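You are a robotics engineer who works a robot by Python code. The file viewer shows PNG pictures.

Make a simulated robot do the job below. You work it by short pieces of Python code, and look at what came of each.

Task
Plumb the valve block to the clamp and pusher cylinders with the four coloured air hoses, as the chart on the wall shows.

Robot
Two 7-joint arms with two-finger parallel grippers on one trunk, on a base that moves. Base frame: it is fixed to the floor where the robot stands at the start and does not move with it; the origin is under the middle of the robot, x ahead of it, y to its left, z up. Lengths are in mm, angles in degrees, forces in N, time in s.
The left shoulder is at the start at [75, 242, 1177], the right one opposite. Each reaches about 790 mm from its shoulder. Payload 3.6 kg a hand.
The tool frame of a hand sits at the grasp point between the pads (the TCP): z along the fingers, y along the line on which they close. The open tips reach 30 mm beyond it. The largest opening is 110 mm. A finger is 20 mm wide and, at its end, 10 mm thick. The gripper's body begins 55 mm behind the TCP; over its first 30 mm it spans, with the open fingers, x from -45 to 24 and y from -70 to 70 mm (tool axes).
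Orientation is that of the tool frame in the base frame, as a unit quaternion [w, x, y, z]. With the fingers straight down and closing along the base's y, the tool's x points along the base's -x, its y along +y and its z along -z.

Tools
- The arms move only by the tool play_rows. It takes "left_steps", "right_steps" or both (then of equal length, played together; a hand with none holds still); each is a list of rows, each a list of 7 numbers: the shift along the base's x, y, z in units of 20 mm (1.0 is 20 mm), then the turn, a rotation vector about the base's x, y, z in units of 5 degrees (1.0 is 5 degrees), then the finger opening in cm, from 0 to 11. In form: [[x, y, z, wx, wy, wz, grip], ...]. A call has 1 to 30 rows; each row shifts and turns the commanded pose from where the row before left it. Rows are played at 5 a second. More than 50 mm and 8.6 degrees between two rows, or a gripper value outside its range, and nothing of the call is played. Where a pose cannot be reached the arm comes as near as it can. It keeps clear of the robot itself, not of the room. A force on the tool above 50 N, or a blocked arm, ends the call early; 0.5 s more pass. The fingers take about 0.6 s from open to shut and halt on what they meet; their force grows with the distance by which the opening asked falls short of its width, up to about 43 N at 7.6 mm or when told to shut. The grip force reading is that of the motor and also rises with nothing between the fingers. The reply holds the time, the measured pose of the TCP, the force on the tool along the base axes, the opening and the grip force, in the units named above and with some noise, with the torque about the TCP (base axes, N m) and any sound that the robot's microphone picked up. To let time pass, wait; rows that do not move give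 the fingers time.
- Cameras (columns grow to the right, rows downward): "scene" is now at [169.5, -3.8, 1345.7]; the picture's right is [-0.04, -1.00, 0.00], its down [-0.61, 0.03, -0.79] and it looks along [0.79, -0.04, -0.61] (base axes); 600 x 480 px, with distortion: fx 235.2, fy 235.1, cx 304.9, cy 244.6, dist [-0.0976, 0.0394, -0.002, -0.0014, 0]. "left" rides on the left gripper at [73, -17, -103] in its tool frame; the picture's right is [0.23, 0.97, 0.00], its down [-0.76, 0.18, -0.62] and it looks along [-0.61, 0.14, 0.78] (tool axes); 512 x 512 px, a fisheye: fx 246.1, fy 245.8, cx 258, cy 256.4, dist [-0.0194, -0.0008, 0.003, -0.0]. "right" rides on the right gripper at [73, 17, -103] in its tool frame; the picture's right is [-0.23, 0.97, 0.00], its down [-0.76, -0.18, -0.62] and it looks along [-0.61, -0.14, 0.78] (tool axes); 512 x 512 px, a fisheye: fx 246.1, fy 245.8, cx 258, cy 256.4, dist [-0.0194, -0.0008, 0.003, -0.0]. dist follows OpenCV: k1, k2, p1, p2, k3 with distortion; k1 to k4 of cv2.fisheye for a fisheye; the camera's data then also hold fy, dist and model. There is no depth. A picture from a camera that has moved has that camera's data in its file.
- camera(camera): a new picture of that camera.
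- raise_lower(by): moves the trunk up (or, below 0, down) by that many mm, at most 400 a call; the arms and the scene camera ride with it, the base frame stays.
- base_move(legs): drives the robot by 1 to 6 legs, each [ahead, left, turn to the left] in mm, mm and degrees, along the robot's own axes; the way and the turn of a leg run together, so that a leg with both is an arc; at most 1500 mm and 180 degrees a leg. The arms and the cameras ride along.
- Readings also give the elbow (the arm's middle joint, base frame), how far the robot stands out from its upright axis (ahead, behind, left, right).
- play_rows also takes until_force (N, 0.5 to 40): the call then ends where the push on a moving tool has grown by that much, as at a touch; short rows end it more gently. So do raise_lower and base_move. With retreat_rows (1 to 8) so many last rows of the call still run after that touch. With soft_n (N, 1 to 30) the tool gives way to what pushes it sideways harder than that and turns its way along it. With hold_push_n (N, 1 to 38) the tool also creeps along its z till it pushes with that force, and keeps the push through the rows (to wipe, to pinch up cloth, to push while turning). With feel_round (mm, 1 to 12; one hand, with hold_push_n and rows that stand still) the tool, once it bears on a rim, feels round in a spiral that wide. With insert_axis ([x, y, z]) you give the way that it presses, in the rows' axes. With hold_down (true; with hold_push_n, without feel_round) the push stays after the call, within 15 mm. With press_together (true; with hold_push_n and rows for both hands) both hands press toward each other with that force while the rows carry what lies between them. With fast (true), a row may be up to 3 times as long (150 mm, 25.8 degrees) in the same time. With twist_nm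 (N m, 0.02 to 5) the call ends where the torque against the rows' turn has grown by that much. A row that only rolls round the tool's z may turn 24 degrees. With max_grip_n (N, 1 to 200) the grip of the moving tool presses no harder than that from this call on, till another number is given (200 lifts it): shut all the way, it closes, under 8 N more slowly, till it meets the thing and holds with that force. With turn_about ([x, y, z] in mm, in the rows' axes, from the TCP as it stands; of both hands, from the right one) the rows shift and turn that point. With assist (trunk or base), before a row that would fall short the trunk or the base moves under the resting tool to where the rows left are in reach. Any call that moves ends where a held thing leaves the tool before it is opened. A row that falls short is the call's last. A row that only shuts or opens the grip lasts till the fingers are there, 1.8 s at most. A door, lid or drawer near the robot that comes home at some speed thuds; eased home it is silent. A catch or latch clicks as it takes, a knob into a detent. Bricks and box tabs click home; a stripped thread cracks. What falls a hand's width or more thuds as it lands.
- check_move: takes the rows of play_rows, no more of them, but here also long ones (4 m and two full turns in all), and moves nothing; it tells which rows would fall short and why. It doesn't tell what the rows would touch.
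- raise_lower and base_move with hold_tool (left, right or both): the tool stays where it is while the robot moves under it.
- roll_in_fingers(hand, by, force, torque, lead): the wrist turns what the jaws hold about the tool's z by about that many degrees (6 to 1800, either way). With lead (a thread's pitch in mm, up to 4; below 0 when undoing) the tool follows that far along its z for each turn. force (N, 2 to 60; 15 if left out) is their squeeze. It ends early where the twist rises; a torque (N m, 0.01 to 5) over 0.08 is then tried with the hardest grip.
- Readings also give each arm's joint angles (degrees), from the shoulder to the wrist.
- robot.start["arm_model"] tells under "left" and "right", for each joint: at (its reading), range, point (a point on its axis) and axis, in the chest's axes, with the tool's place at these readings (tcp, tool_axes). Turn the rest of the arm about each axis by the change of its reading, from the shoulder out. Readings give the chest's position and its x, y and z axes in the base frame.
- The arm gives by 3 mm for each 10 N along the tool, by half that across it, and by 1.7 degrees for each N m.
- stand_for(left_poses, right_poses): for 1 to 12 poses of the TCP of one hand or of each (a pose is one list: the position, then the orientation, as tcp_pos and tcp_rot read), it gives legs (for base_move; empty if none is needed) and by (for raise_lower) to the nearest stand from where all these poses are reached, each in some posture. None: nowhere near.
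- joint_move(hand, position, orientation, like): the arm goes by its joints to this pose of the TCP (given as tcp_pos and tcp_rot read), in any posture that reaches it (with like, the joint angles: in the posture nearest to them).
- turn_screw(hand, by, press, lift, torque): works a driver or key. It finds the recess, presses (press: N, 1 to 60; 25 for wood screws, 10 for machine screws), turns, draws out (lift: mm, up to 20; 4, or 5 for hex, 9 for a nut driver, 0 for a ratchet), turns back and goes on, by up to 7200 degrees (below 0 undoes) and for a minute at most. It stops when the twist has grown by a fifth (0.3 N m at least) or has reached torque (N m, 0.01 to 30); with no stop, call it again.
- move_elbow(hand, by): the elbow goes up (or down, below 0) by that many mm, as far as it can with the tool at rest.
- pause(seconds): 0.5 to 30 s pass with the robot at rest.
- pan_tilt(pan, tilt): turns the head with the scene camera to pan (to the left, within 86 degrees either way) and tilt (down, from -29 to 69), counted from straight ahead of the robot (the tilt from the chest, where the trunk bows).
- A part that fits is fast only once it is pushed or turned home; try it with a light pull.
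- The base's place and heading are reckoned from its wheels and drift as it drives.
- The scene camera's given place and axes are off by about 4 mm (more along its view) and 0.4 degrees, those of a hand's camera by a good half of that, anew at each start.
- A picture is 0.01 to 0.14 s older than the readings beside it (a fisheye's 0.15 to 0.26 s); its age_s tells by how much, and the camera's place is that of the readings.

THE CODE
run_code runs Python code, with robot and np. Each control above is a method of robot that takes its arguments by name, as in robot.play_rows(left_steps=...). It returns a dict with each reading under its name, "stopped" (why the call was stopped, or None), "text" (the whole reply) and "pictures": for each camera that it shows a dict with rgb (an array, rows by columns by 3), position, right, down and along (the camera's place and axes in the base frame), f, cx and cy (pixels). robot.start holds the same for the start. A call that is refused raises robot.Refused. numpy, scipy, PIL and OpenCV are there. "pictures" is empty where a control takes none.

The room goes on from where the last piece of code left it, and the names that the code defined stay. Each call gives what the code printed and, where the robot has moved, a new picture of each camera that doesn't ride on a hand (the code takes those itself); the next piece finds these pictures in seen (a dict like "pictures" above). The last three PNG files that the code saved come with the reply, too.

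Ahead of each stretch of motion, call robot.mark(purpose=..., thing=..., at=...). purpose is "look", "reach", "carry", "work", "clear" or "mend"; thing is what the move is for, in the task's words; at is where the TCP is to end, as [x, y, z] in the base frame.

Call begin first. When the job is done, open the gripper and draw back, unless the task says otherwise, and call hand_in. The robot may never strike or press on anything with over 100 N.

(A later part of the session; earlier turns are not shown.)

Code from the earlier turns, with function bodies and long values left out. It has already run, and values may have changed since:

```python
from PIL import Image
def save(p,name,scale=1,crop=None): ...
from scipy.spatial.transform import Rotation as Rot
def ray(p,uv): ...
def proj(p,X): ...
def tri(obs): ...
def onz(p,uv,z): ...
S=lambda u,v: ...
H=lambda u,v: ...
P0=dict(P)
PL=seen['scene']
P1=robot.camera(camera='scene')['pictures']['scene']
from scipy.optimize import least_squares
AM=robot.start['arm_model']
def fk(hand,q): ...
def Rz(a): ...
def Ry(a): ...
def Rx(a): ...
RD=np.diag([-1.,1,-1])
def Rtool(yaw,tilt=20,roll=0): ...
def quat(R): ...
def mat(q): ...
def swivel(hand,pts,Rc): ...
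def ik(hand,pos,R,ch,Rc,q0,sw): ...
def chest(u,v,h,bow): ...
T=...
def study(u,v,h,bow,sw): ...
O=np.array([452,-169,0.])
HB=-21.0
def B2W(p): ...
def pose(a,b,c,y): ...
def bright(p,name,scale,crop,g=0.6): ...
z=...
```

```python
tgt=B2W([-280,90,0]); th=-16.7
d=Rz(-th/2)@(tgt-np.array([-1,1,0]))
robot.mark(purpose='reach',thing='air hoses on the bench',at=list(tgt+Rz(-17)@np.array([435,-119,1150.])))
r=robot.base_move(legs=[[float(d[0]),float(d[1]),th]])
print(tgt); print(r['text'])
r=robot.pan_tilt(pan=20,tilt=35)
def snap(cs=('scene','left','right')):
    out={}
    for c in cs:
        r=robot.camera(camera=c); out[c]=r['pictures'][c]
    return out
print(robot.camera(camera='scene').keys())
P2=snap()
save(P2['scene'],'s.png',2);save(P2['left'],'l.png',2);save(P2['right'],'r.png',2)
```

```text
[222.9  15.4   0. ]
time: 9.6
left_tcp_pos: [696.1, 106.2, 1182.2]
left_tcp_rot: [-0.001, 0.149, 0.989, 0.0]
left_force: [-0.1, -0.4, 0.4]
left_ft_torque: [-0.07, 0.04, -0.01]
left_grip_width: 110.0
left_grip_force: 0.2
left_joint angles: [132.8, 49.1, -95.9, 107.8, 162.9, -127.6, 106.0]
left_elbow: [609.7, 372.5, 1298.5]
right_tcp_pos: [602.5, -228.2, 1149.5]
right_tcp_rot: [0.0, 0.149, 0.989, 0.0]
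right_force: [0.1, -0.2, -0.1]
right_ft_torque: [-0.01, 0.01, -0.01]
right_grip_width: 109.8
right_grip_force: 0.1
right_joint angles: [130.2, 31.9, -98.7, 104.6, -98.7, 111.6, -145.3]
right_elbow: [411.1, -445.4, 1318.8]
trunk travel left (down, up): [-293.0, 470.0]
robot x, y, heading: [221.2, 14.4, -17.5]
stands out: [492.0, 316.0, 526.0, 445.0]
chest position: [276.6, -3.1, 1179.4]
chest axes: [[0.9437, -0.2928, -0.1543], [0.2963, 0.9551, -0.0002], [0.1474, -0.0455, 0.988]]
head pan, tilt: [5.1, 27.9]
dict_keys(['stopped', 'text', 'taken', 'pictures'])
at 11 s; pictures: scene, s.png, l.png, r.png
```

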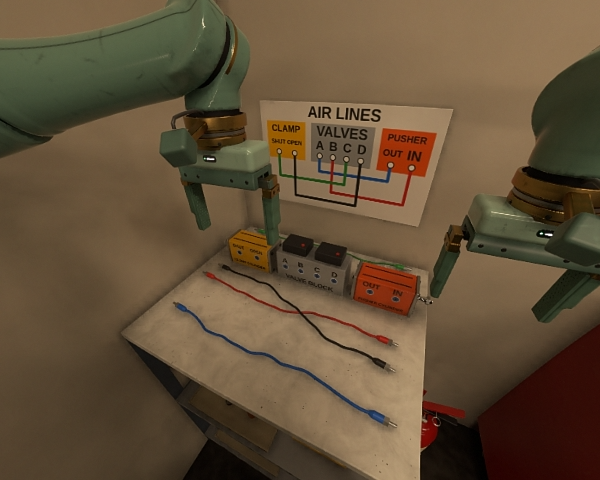

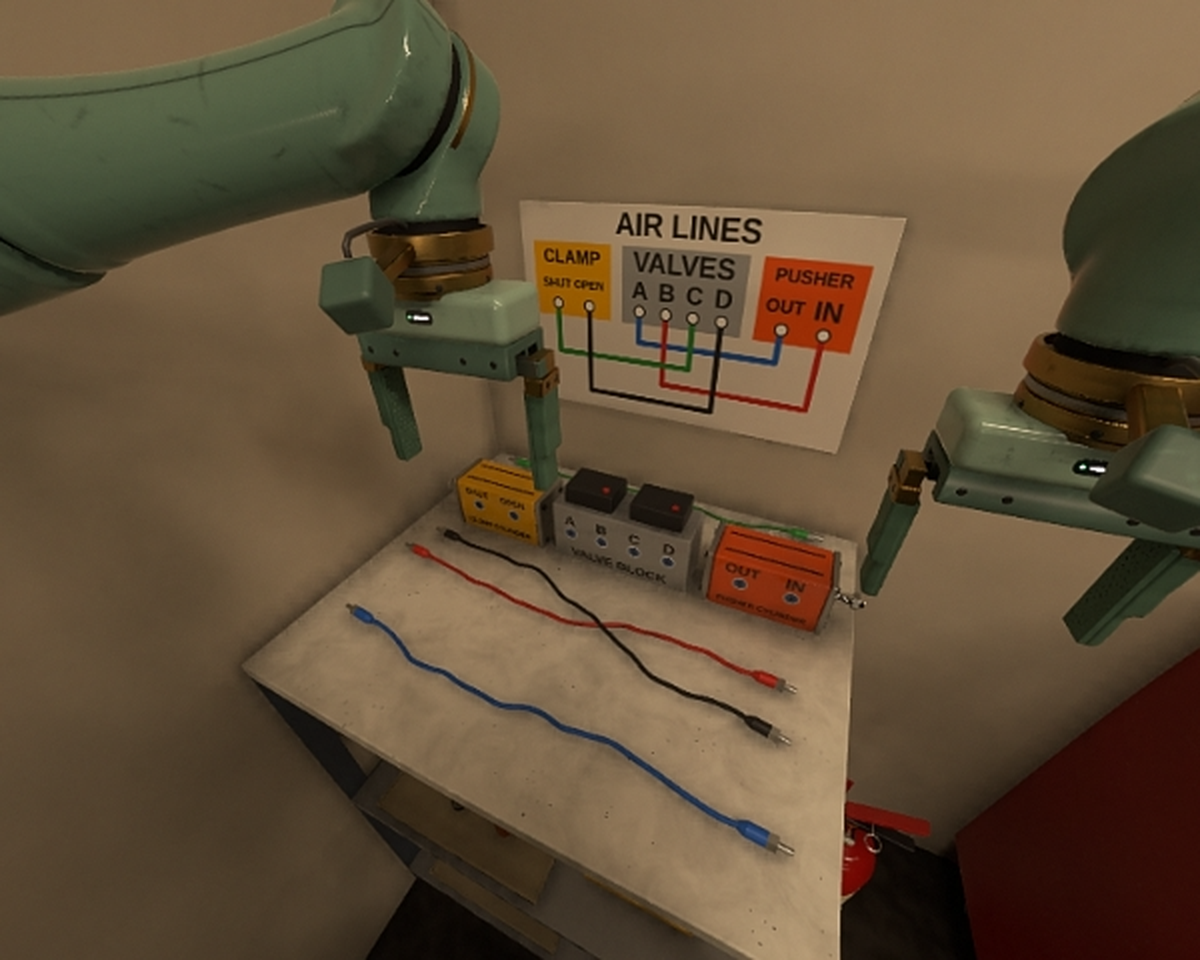

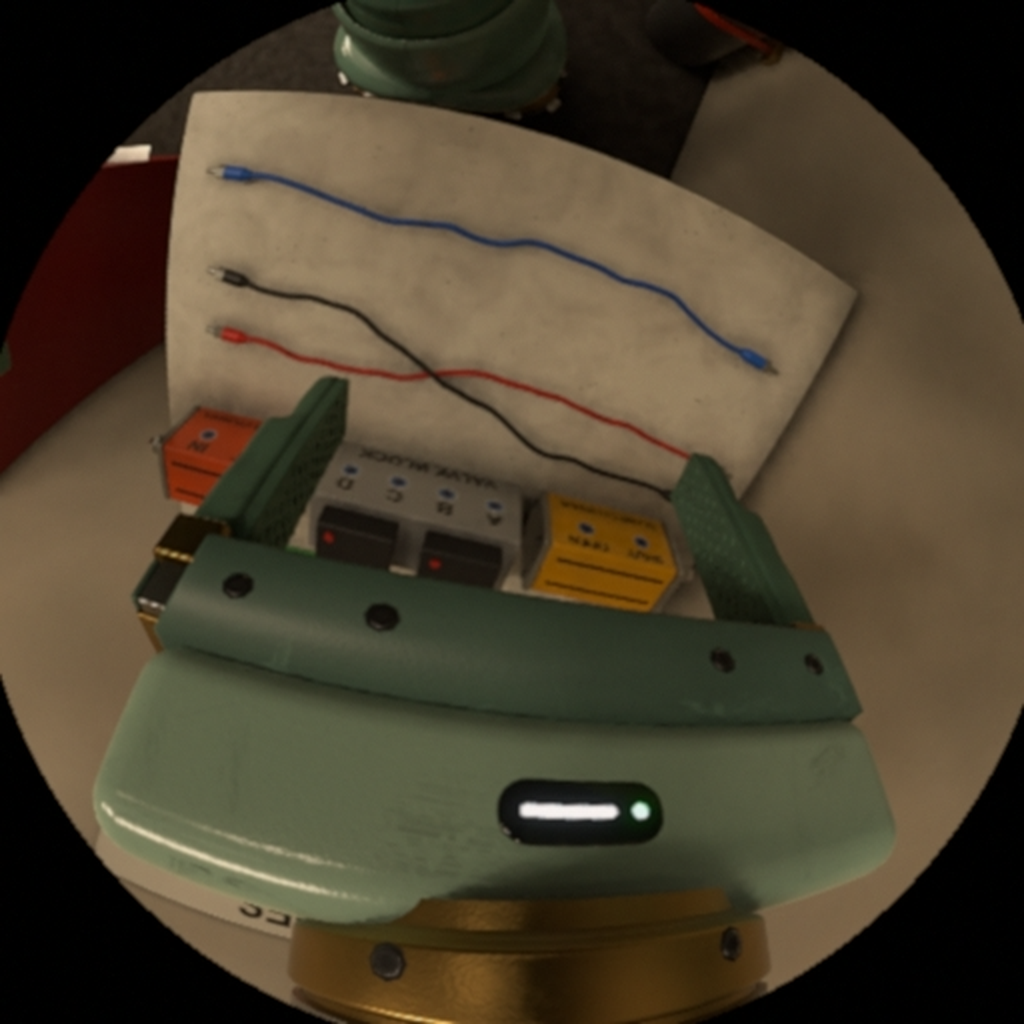

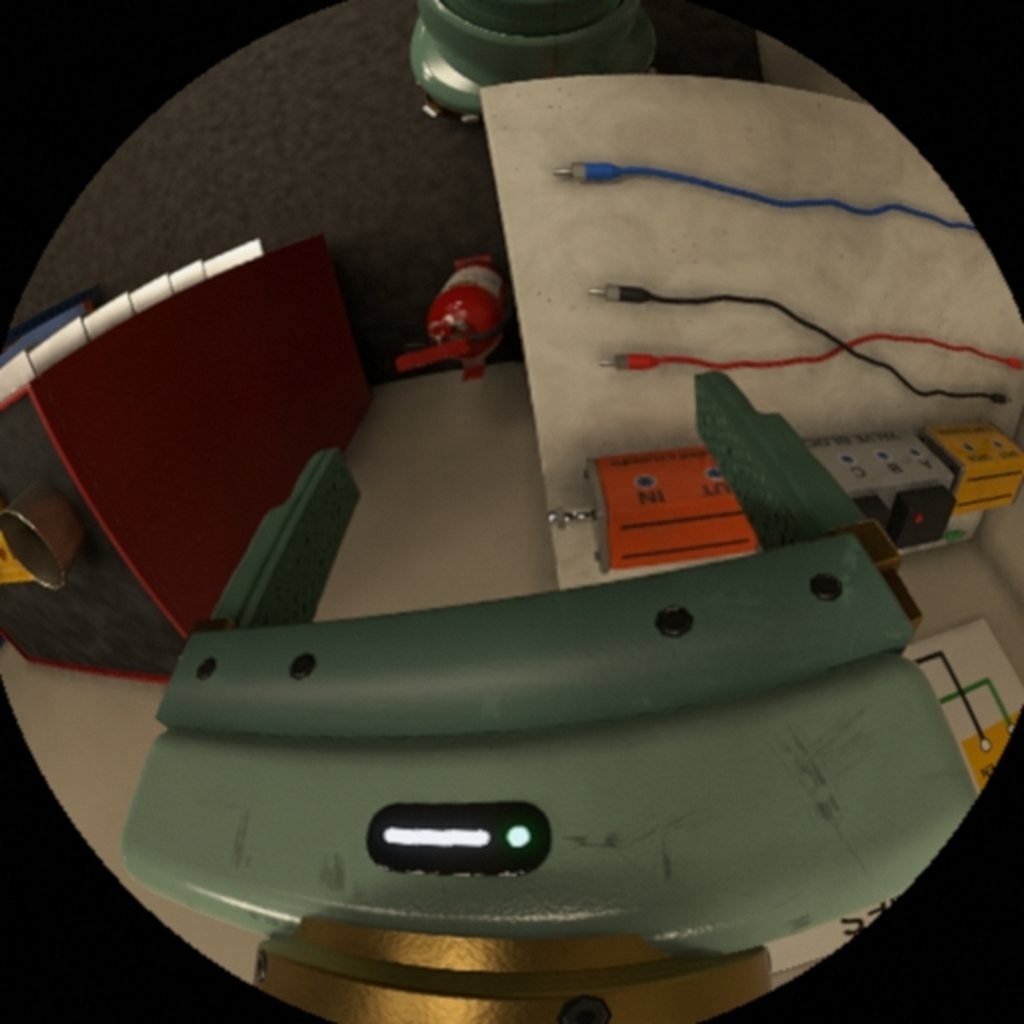

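```python
from PIL import ImageDraw
def snap(cs=('scene','left','right'),n=4):
    out={}
    for c in cs:
        ps=[robot.camera(camera=c)['pictures'][c] for i in range(n)]
        p=dict(ps[-1]); p['rgb']=np.mean([q['rgb'] for q in ps],0).round().astype(np.uint8)
        for k in ('position','right','down','along'): p[k]=np.mean([q[k] for q in ps],0)
        out[c]=p
    return out
def zoom(p,box,scale,g=0.8,step=10,marks=None):
    a=(255*(p['rgb']/255.)**g).astype(np.uint8)
    x0,y0,x1,y1=[int(round(b)) for b in box]
    im=Image.fromarray(a).crop((x0,y0,x1,y1)); im=im.resize((im.width*scale,im.height*scale),Image.BICUBIC)
    d=ImageDraw.Draw(im)
    for x in range(-(-x0//step)*step,x1,step):
        X=(x-x0+.5)*scale; d.line([X,0,X,6],fill='cyan'); d.text((X-8,7),str(x),fill='cyan')
        for y in range(-(-y0//step)*step,y1,step):
            Y=(y-y0+.5)*scale; d.point([X,Y],fill='cyan')
    for y in range(-(-y0//step)*step,y1,step):
        Y=(y-y0+.5)*scale; d.line([0,Y,6,Y],fill='cyan'); d.text((8,Y-5),str(y),fill='cyan')
    if marks is not None:
        for u,v in np.reshape(marks,(-1,2)):
            X=(u-x0+.5)*scale;Y=(v-y0+.5)*scale; d.line([X-3,Y,X+3,Y],fill='magenta'); d.line([X,Y-3,X,Y+3],fill='magenta')
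    return im
P2=snap()
zoom(P2['scene'],(165,215,325,325),8).save('a.png')
zoom(P2['scene'],(300,235,445,440),6).save('b.png')
zoom(P2['left'],(140,160,400,320),5).save('c.png')
def W2B(p): return (np.array(p)-O)@Rz(HB)
s,l,rr=P2['scene'],P2['left'],P2['right']
pts=dict(SHUT=[(s,H(479,505)),(l,H(641,541)),(rr,H(997,448))],OPEN=[(s,H(514,515)),(l,H(586,528)),(rr,H(968,449))],A=[(s,H(571,533)),(l,H(495,507)),(rr,H(915,453))],B=[(s,H(601,542)),(l,H(447,494)),(rr,H(882,455))],
C=[(s,H(634,551)),(l,H(399,482)),(rr,H(847,459))],D=[(s,H(668,562)),(l,H(351,470))],OUT=[(s,H(739,583)),(rr,H(714,474))],IN=[(s,H(791,598)),(l,H(208,435)),(rr,H(645,482))],
FL=[(s,H(243,668)),(l,H(858,292))],FR=[(l,H(193,93)),(rr,H(481,88))],
blueR=[(s,H(792,852)),(l,H(210,172)),(rr,H(554,173))],blackR=[(s,H(790,742)),(l,H(208,271)),(rr,H(589,292))],redR=[(s,H(796,691)),(l,H(208,330)),(rr,H(600,363))],
blueL=[(s,H(346,606)),(l,H(777,371))],blackL=[(s,H(452,535)),(rr,H(999,398))],greenL=[(s,H(523,462)),(rr,H(955,535))])
for n,o in pts.items():
    X,e=tri(o); print(n,X,W2B(X),e)
```

```text
SHUT [968.4 221.2 911.3] [342.3 549.3 911.3] [array([ 1.7, -1. ]), array([1.4, 1.5]), array([-0.4, -3. ])]
OPEN [943.2 161.1 912.7] [340.3 484.2 912.7] [array([ 1.3, -0.8]), array([1.2, 1. ]), array([-0.3, -2.3])]
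A [908.6  72.1 911.7] [339.8 388.7 911.7] [array([ 0.8, -1.3]), array([0.8, 0. ]), array([-0.5, -1.8])]
B [891.5  27.5 909.8] [339.9 340.9 909.8] [array([ 0.9, -0.9]), array([0.8, 0.2]), array([-0.2, -1.5])]
C [873.9 -17.6 910.2] [339.6 292.5 910.2] [array([ 0.3, -0.8]), array([0.2, 0.4]), array([-0.4, -1.5])]
D [857.1 -63.9 905.4] [340.5 243.3 905.4] [array([ 0.3, -0.4]), array([ 0.3, -0.5])]
OUT [ 826.9 -154.1  902.5] [344.7 148.2 902.5] [array([-0.3, -1.2]), array([-1. , -1.4])]
IN [ 799.2 -214.8  906.2] [340.6  81.7 906.2] [array([-0.4, -1.3]), array([-0.1,  0.3]), array([-1.2, -1.7])]
FL [703.9 475.4 832.4] [  4.3 691.9 832.4] [array([1.7, 0.2]), array([ 1.5, -0. ])]
FR [ 453.8 -170.4  857.1] [  2.2  -0.7 857.1] [array([-0. , -0.1]), array([0. , 0.1])]
blueR [ 541.1 -162.9  853.4] [ 81.   37.6 853.4] [array([-1.2, -3.3]), array([ 0.8, -1.6]), array([-2.5, -0.3])]
blackR [ 640.4 -185.6  857.5] [181.8  52.  857.5] [array([-0.4, -2.3]), array([ 0.7, -0.9]), array([-1.9, -1. ])]
redR [ 701.  -206.3  857.2] [245.8  54.4 857.2] [array([-0.9, -2. ]), array([ 0.2, -0.6]), array([-2. , -1.2])]
blueL [792.4 368.1 860.4] [125.4 623.4 860.4] [array([ 2.3, -0.1]), array([ 2.6, -0.6])]
blackL [950.4 274.5 862.5] [306.3 592.6 862.5] [array([-0., -1.]), array([-0.6, -1.1])]
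greenL [1166.6  200.7  868.1] [534.7 601.2 868.1] [array([ 0. , -0.7]), array([-0.3, -0.8])]
at 11 s; pictures: a.png, b.png, c.png
```

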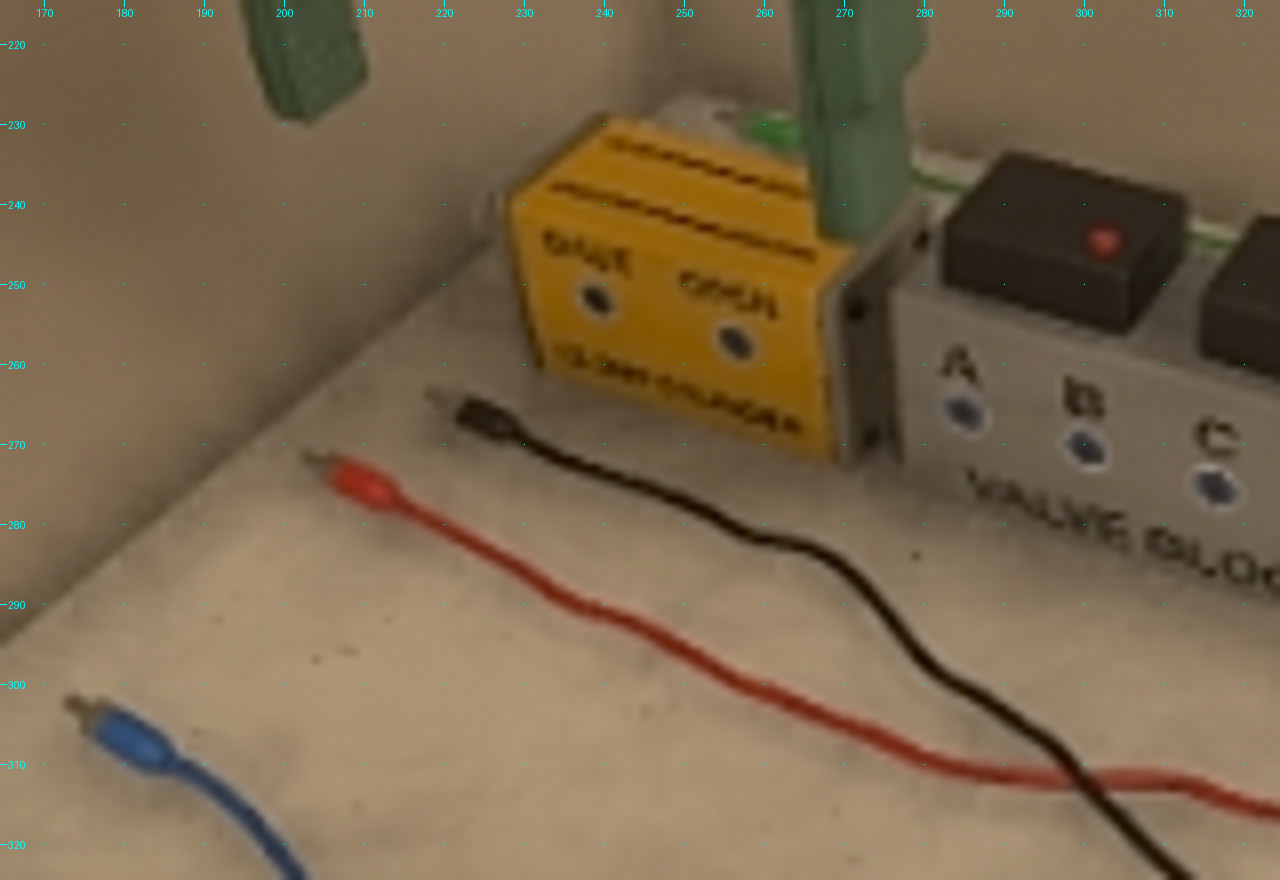

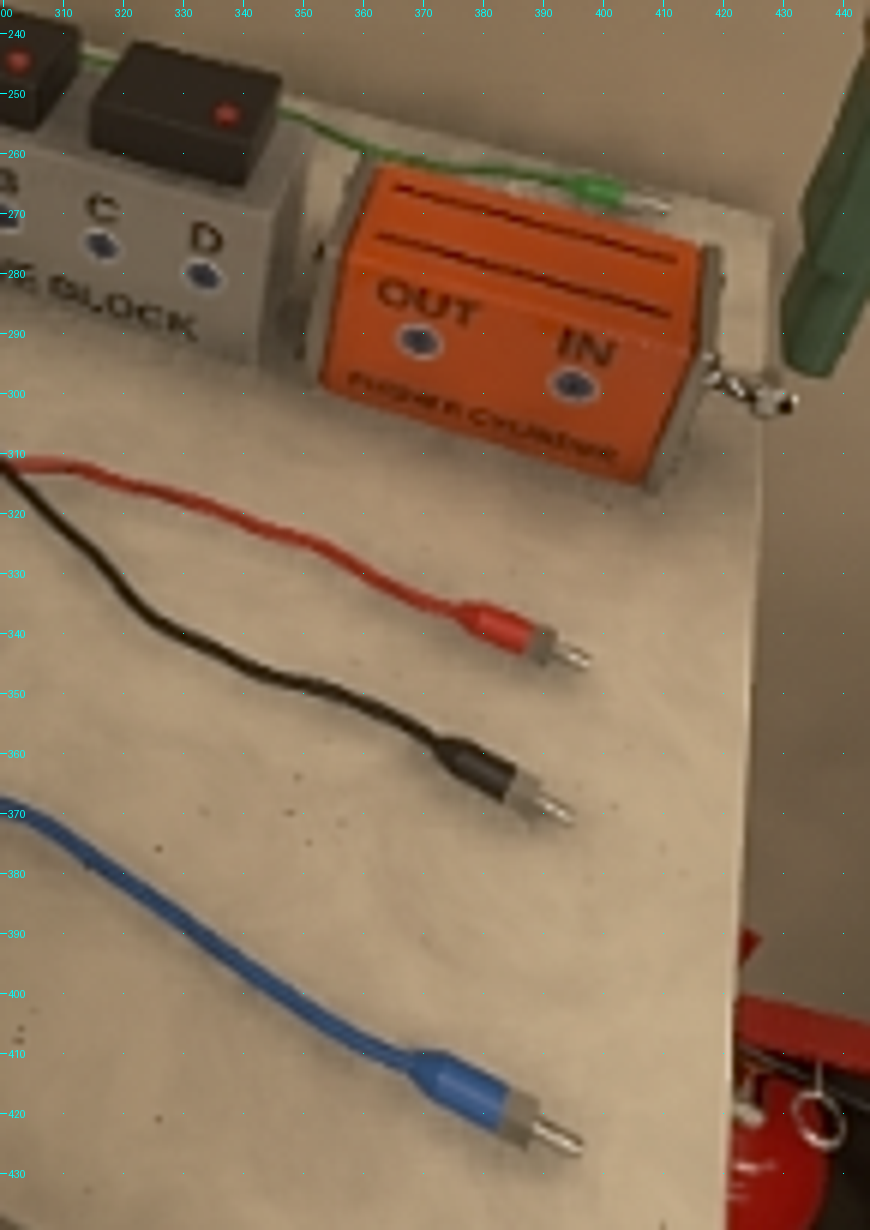

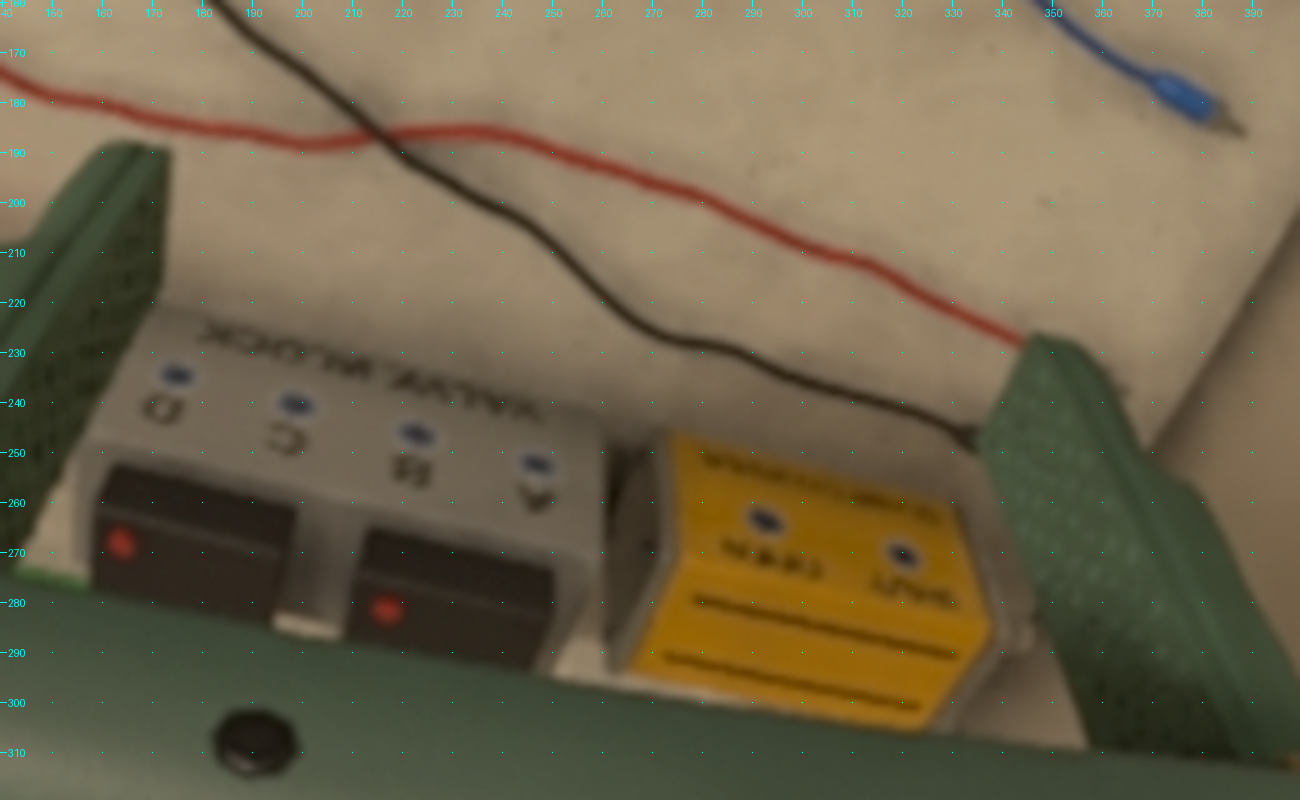

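```python
st=r
def tcp(hand,r=None):
    r=r or st
    return np.array(r[hand+'_tcp_pos'],float),mat(r[hand+'_tcp_rot'])
pL,RL=tcp('left')
for n,a,b in [('dark bot R',(514,381),(207,535)),('dark bot L',(363,366),(825,630)),('light bot R',(512,349),(165,650)),('screw1',(493,365),(238,584)),('screw2',(462,361),(381,617)),('screw3',(395,352),(722,660)),('screw4',(371,349),(814,663)),('led',(420,318),(568,811)),('Lfinger tip near',(407,459),(694,454)),('Lfinger tip far',(421,451),(672,495))]:
    X,e=tri([(s,H(*a)),(l,H(*b))]); print(n,(X-pL)@RL,e)
def onu(p,uv,u):
    d=ray(p,uv)@Rz(HB); o=W2B(p['position']); return o+d*(u-o[0])/d[0]
def onv(p,uv,v):
    d=ray(p,uv)@Rz(HB); o=W2B(p['position']); return o+d*(v-o[1])/d[1]
pts=dict(clampTopFR=[(s,(266.7,251)),(l,(276,273))],clampTopFL=[(s,(228.5,240)),(l,(338,286))],clampBotFR=[(s,(268.8,272)),(l,(273.5,246))],clampTopBL=[(s,(240.5,229.3)),(l,(324,305.5))],
 led1=[(s,(302.5,244.5)),(l,(216.7,281.5)),(rr,H(919,519))],led2=[(s,(337.3,253.3)),(l,(163.8,268))],
 pushTopBR=[(s,(416.5,276)),(rr,H(611,570))],pushBotFR=[(s,(406,315)),(rr,H(595,458)),(l,H(200,409))],pushTopFR=[(s,(415,293.5)),(rr,H(607,510))],
 chartBL=[(s,H(536,393)),(rr,H(982,620))],chartSHUT=[(s,H(558,302)),(rr,H(986,745))],chartK=[(s,H(591,390)),(rr,H(941,655))],chartG=[(s,H(560,350)),(rr,H(988,681))])
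for n,o in pts.items():
    X,e=tri(o); print(n,W2B(X),e)
for n,uv in dict(BL=(250,226.5),BR=(428,271),FL=H(243,668)).items(): print(n,W2B(onz(s,uv,853)))
for n,uv in dict(gRtip=(411,269),gRrear=(393.5,265),gLtip=(254,228.7),gLbody=(261,231),g1=(372,262),g2=(360,259),g3=(348,253),kLtip=(218,263.5),kLrear=(230,269),rLtip=(202.5,271.3),rLrear=(214.5,277.5)).items(): print(n,W2B(onz(s,uv,860)))
```

```text
dark bot R [ 24.7 -51.1 -58.4] [array([-0.1,  0.1]), array([-0.3,  0.5])]
dark bot L [ 16.9  72.  -50.1] [array([3.9, 1. ]), array([10.7, -0.3])]
light bot R [ 21.2 -50.1 -76.9] [array([-0.1,  0.3]), array([-0.4,  1.3])]
screw1 [ 28.7 -40.4 -68.8] [array([-0. ,  0.1]), array([-0.2,  0.3])]
screw2 [ 32.2 -21.5 -70.9] [array([ 0.2, -0.4]), array([ 1.1, -2.2])]
screw3 [ 43.9  13.7 -77.8] [array([ 2.6, -1.2]), array([ 13.6, -10.6])]
screw4 [ 30.9  45.1 -70. ] [array([3.9, 0.8]), array([13.8, -1.2])]
led [ 44.5  -6.5 -96.4] [array([0.1, 1.6]), array([-0.4, 12.7])]
Lfinger tip near [13.5 59.1 24.8] [array([ 2.6, -0.5]), array([ 5.5, -2.5])]
Lfinger tip far [-3.8 59.1 26.3] [array([ 2.6, -0.8]), array([ 5.4, -3.1])]
clampTopFR [336.4 444.5 950.3] [array([ 0.8, -0.7]), array([ 1.2, -1.3])]
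clampTopFL [329.8 574.  956.5] [array([ 1. , -0.5]), array([ 1.4, -0.9])]
clampBotFR [329.7 441.2 876.4] [array([ 0.8, -0.6]), array([ 1.1, -1. ])]
clampTopBL [376.1 561.8 971.6] [array([ 0.7, -0.5]), array([ 0.9, -0.9])]
led1 [357.8 341.5 988.6] [array([ 0.9, -0.9]), array([0.6, 0.9]), array([-0.1, -2.2])]
led2 [354.9 245.4 987.3] [array([ 0. , -0.1]), array([ 0. , -0.1])]
pushTopBR [403.8  43.  945. ] [array([-0.4, -1.5]), array([-1.2, -1.8])]
pushBotFR [341.5  43.2 859.1] [array([-0.4, -1.3]), array([-1.1, -0.9]), array([ 0.2, -0.4])]
pushTopFR [339.   42.9 941.7] [array([-0.5, -1.1]), array([-1.1, -1.2])]
chartBL [ 568.9  578.  1003.5] [array([ 0.1, -0.8]), array([-0.2, -1. ])]
chartSHUT [ 683.9  583.8 1144.8] [array([ 0.6, -1.9]), array([ 0. , -2.5])]
chartK [ 560.   460.6 1033.6] [array([ 0.2, -1.1]), array([-0.3, -1.4])]
chartG [ 562.5  518.1 1094.1] [array([ 0.2, -0.9]), array([-0.2, -1.2])]
BL [560.4 674.5 853. ]
BR [555.1 -12.7 853. ]
FL [ -1.9 673.9 853. ]
gRtip [534.3  41.8 860. ]
gRrear [532.5  97.3 860. ]
gLtip [542.8 641.9 860. ]
gLbody [539.1 606.3 860. ]
g1 [520. 166. 860.]
g2 [520.  206.5 860. ]
g3 [536.4 252.5 860. ]
kLtip [309.1 627.6 860. ]
kLrear [303.2 573.5 860. ]
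rLtip [257.7 647.1 860. ]
rLrear [251.3 592.3 860. ]
at 11 s; pictures: none, as the robot has not moved
```

```python
from scipy.spatial.transform import Slerp
def show(r):
    print('t',r['time'],'stopped',r['stopped'])
    for h in ('left','right'):
        p,R=tcp(h,r); Rb=Rz(-HB)@R; e=Rot.from_matrix(Rb@RD.T).as_euler('ZXY',degrees=True)*[1,1,-1]
        print(h,'tcpB',W2B(p),'tipB',W2B(p+R[:,2]*30),'yaw,roll,tilt',e,'F',np.array(r[h+'_force'])@Rz(HB),'w',r[h+'_grip_width'],r[h+'_grip_force'],'elb',W2B(r[h+'_elbow']).round(),'q',np.round(r[h+'_joint angles']))
    known=('time','left_','right_','trunk','robot x','stands','chest','head')
    for ln in r['text'].split('\n'):
        if not ln.startswith(known): print('>>',ln)
def BP(pt,yaw,tilt,roll=0,off=(0,0,30)):
    # world TCP pose which puts the tool point off at bench point pt
    R=Rz(HB)@Rtool(yaw,tilt,roll); return B2W(pt)-R@np.array(off,float),R
GR={'left':11.0,'right':11.0}
def plan(ways,v=30,w=7,sm=3,n=None):
    T={}
    for h,wp in ways.items():
        p,R=tcp(h); ps=[p]+[x[0] for x in wp]; Rs=[R]+[x[1] for x in wp]; gs=[GR[h]]
        for x in wp: gs.append(x[2] if len(x)>2 else gs[-1])
        t=[0]
        for i in range(len(wp)):
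            t.append(t[-1]+max(np.linalg.norm(ps[i+1]-ps[i])/v,np.degrees(Rot.from_matrix(Rs[i+1]@Rs[i].T).magnitude())/w,1e-3))
        T[h]=(np.array(t),np.array(ps),Rot.from_matrix(np.array(Rs)),gs)
    N=n or int(np.ceil(max(x[0][-1] for x in T.values())+sm))
    out={}
    for h,(t,ps,Rs,gs) in T.items():
        t=t/t[-1]*(N-sm); sl=Slerp(t,Rs); rows=[]; pp=ps[0]; Rp=Rs[0]
        for k in range(1,N+1):
            tt=np.clip(np.linspace(k-sm,k,21),0,t[-1])
            p=np.array([np.interp(tt,t,ps[:,i]).mean() for i in range(3)]); R=sl(tt).mean(); g=float(np.interp(min(k,t[-1]),t,gs))
            rows.append([float(x) for x in np.r_[(p-pp)/20,np.degrees((R*Rp.inv()).as_rotvec())/5,g]]); pp=p; Rp=R
        out[h+'_steps']=rows
    return out
def play(rows,quiet=False,**kw):
    global st
    N=len(next(iter(rows.values())))
    for i in range(0,N,30):
        st=robot.play_rows(**{k:x[i:i+30] for k,x in rows.items()},**kw)
        for k,x in rows.items(): GR[k[:-6]]=x[i:i+30][-1][6]
        if st['stopped']: break
    if not quiet: show(st)
    return st
def go(ways,v=30,w=7,sm=3,n=None,**kw):
    rows=plan(ways,v,w,sm,n)
    c=robot.check_move(**{k:x[:30] for k,x in rows.items()})['text']
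    if not c.startswith('every row'): print('NOT MOVED',c); return None
    return play(rows,**kw)
def mark(p,t,at): robot.mark(purpose=p,thing=t,at=[float(x) for x in at])
a=BP([252,600,925],84,18); b=BP([246,92,925],-91,18)
mark('reach','red air hose',a[0])
go({'left':[(*a,4.0)],'right':[(*b,4.0)]})
P3=snap()
save(P3['left'],'l.png',2);save(P3['right'],'r.png',2)
```

```text
t 15.0 stopped None
left tcpB [251.4 591.  954.3] tipB [252.3 600.2 925.7] yaw,roll,tilt [84.   0.1 17.9] F [ 0.5 -0.4  0. ] w 40.0 0.0 elb [ -36.  585. 1189.] q [ 105.   55. -108.   77.  109.  -99.  134.]
right tcpB [246.5 102.6 952.6] tipB [246.5  93.3 924.1] yaw,roll,tilt [-91.    0.2  18. ] F [ 0.   0.4 -0.2] w 40.3 0.0 elb [ 121.  -86. 1204.] q [ 106.   -2. -110.   66. -118.  112.  -56.]
>> left joints allow a turn about the tool's z of: [310.0, -40.0]
>> right joints allow a turn about the tool's z of: [240.0, -120.0]
at 15 s; pictures: scene, l.png, r.png
```

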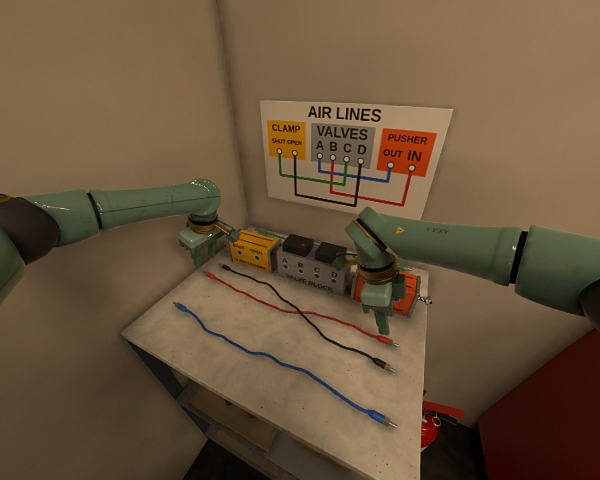

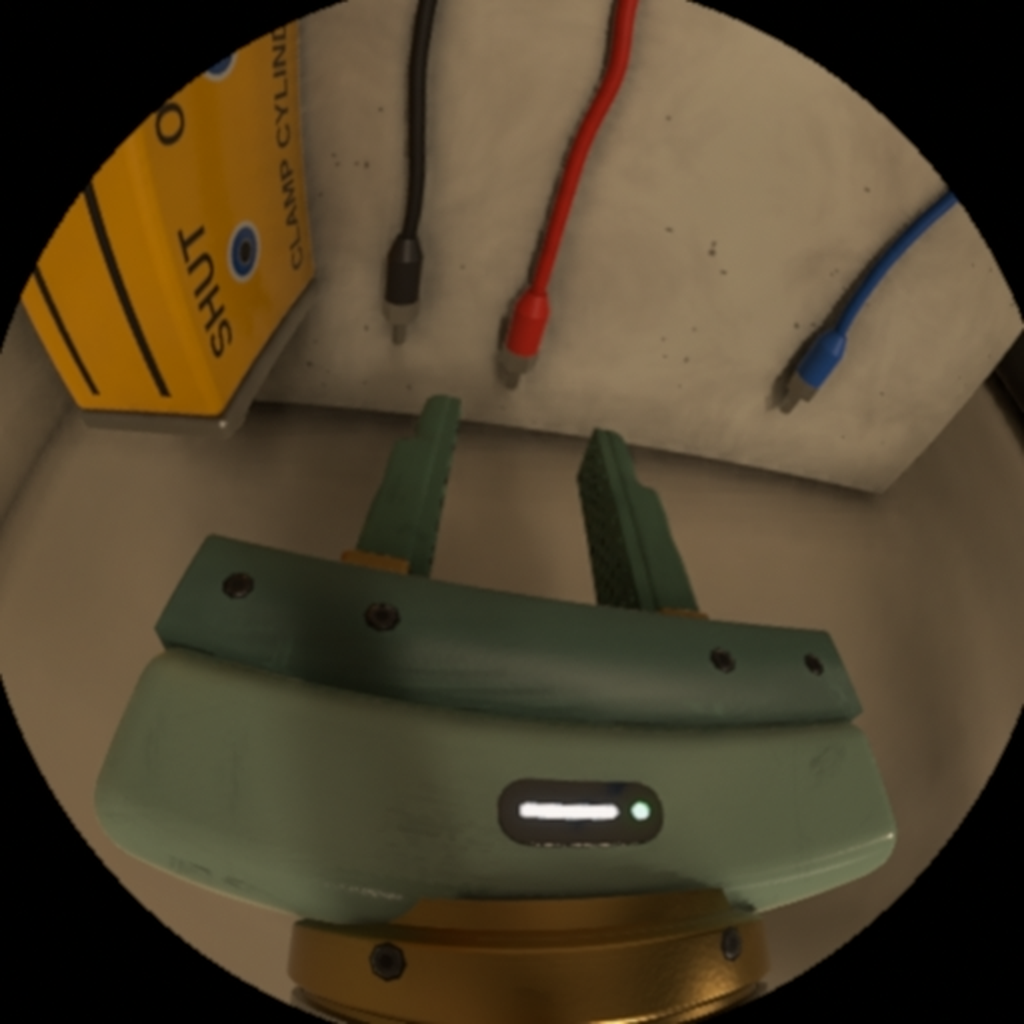

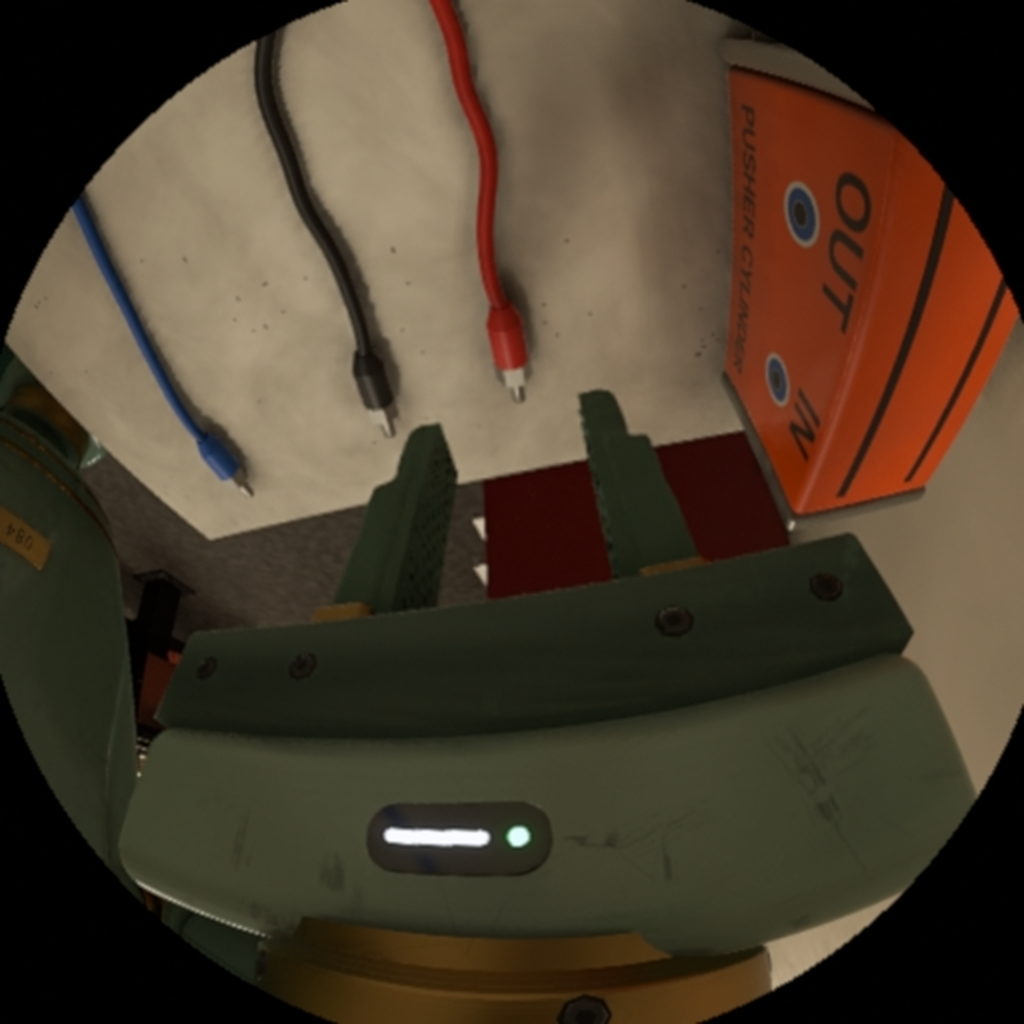

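```python
def tile(ims,cols):
    w=max(i.width for i in ims);h=max(i.height for i in ims)
    T=Image.new('RGB',(w*cols,h*(-(-len(ims)//cols))))
    for k,i in enumerate(ims): T.paste(i,((k%cols)*w,(k//cols)*h))
    return T
ST3=st
zoom(P3['left'],(100,100,330,260),6).save('a.png')
zoom(P3['right'],(170,85,420,265),6).save('b.png')
tile([zoom(P2['right'],(230,35,330,115),6),zoom(P2['right'],(280,130,380,210),6),zoom(P2['right'],(280,215,380,295),6),zoom(P2['right'],(412,185,512,265),6),zoom(P2['left'],(80,35,180,115),6),zoom(P2['left'],(75,125,175,225),6)],2).save('c.png')
```

```text
at 15 s; pictures: a.png, b.png, c.png
```

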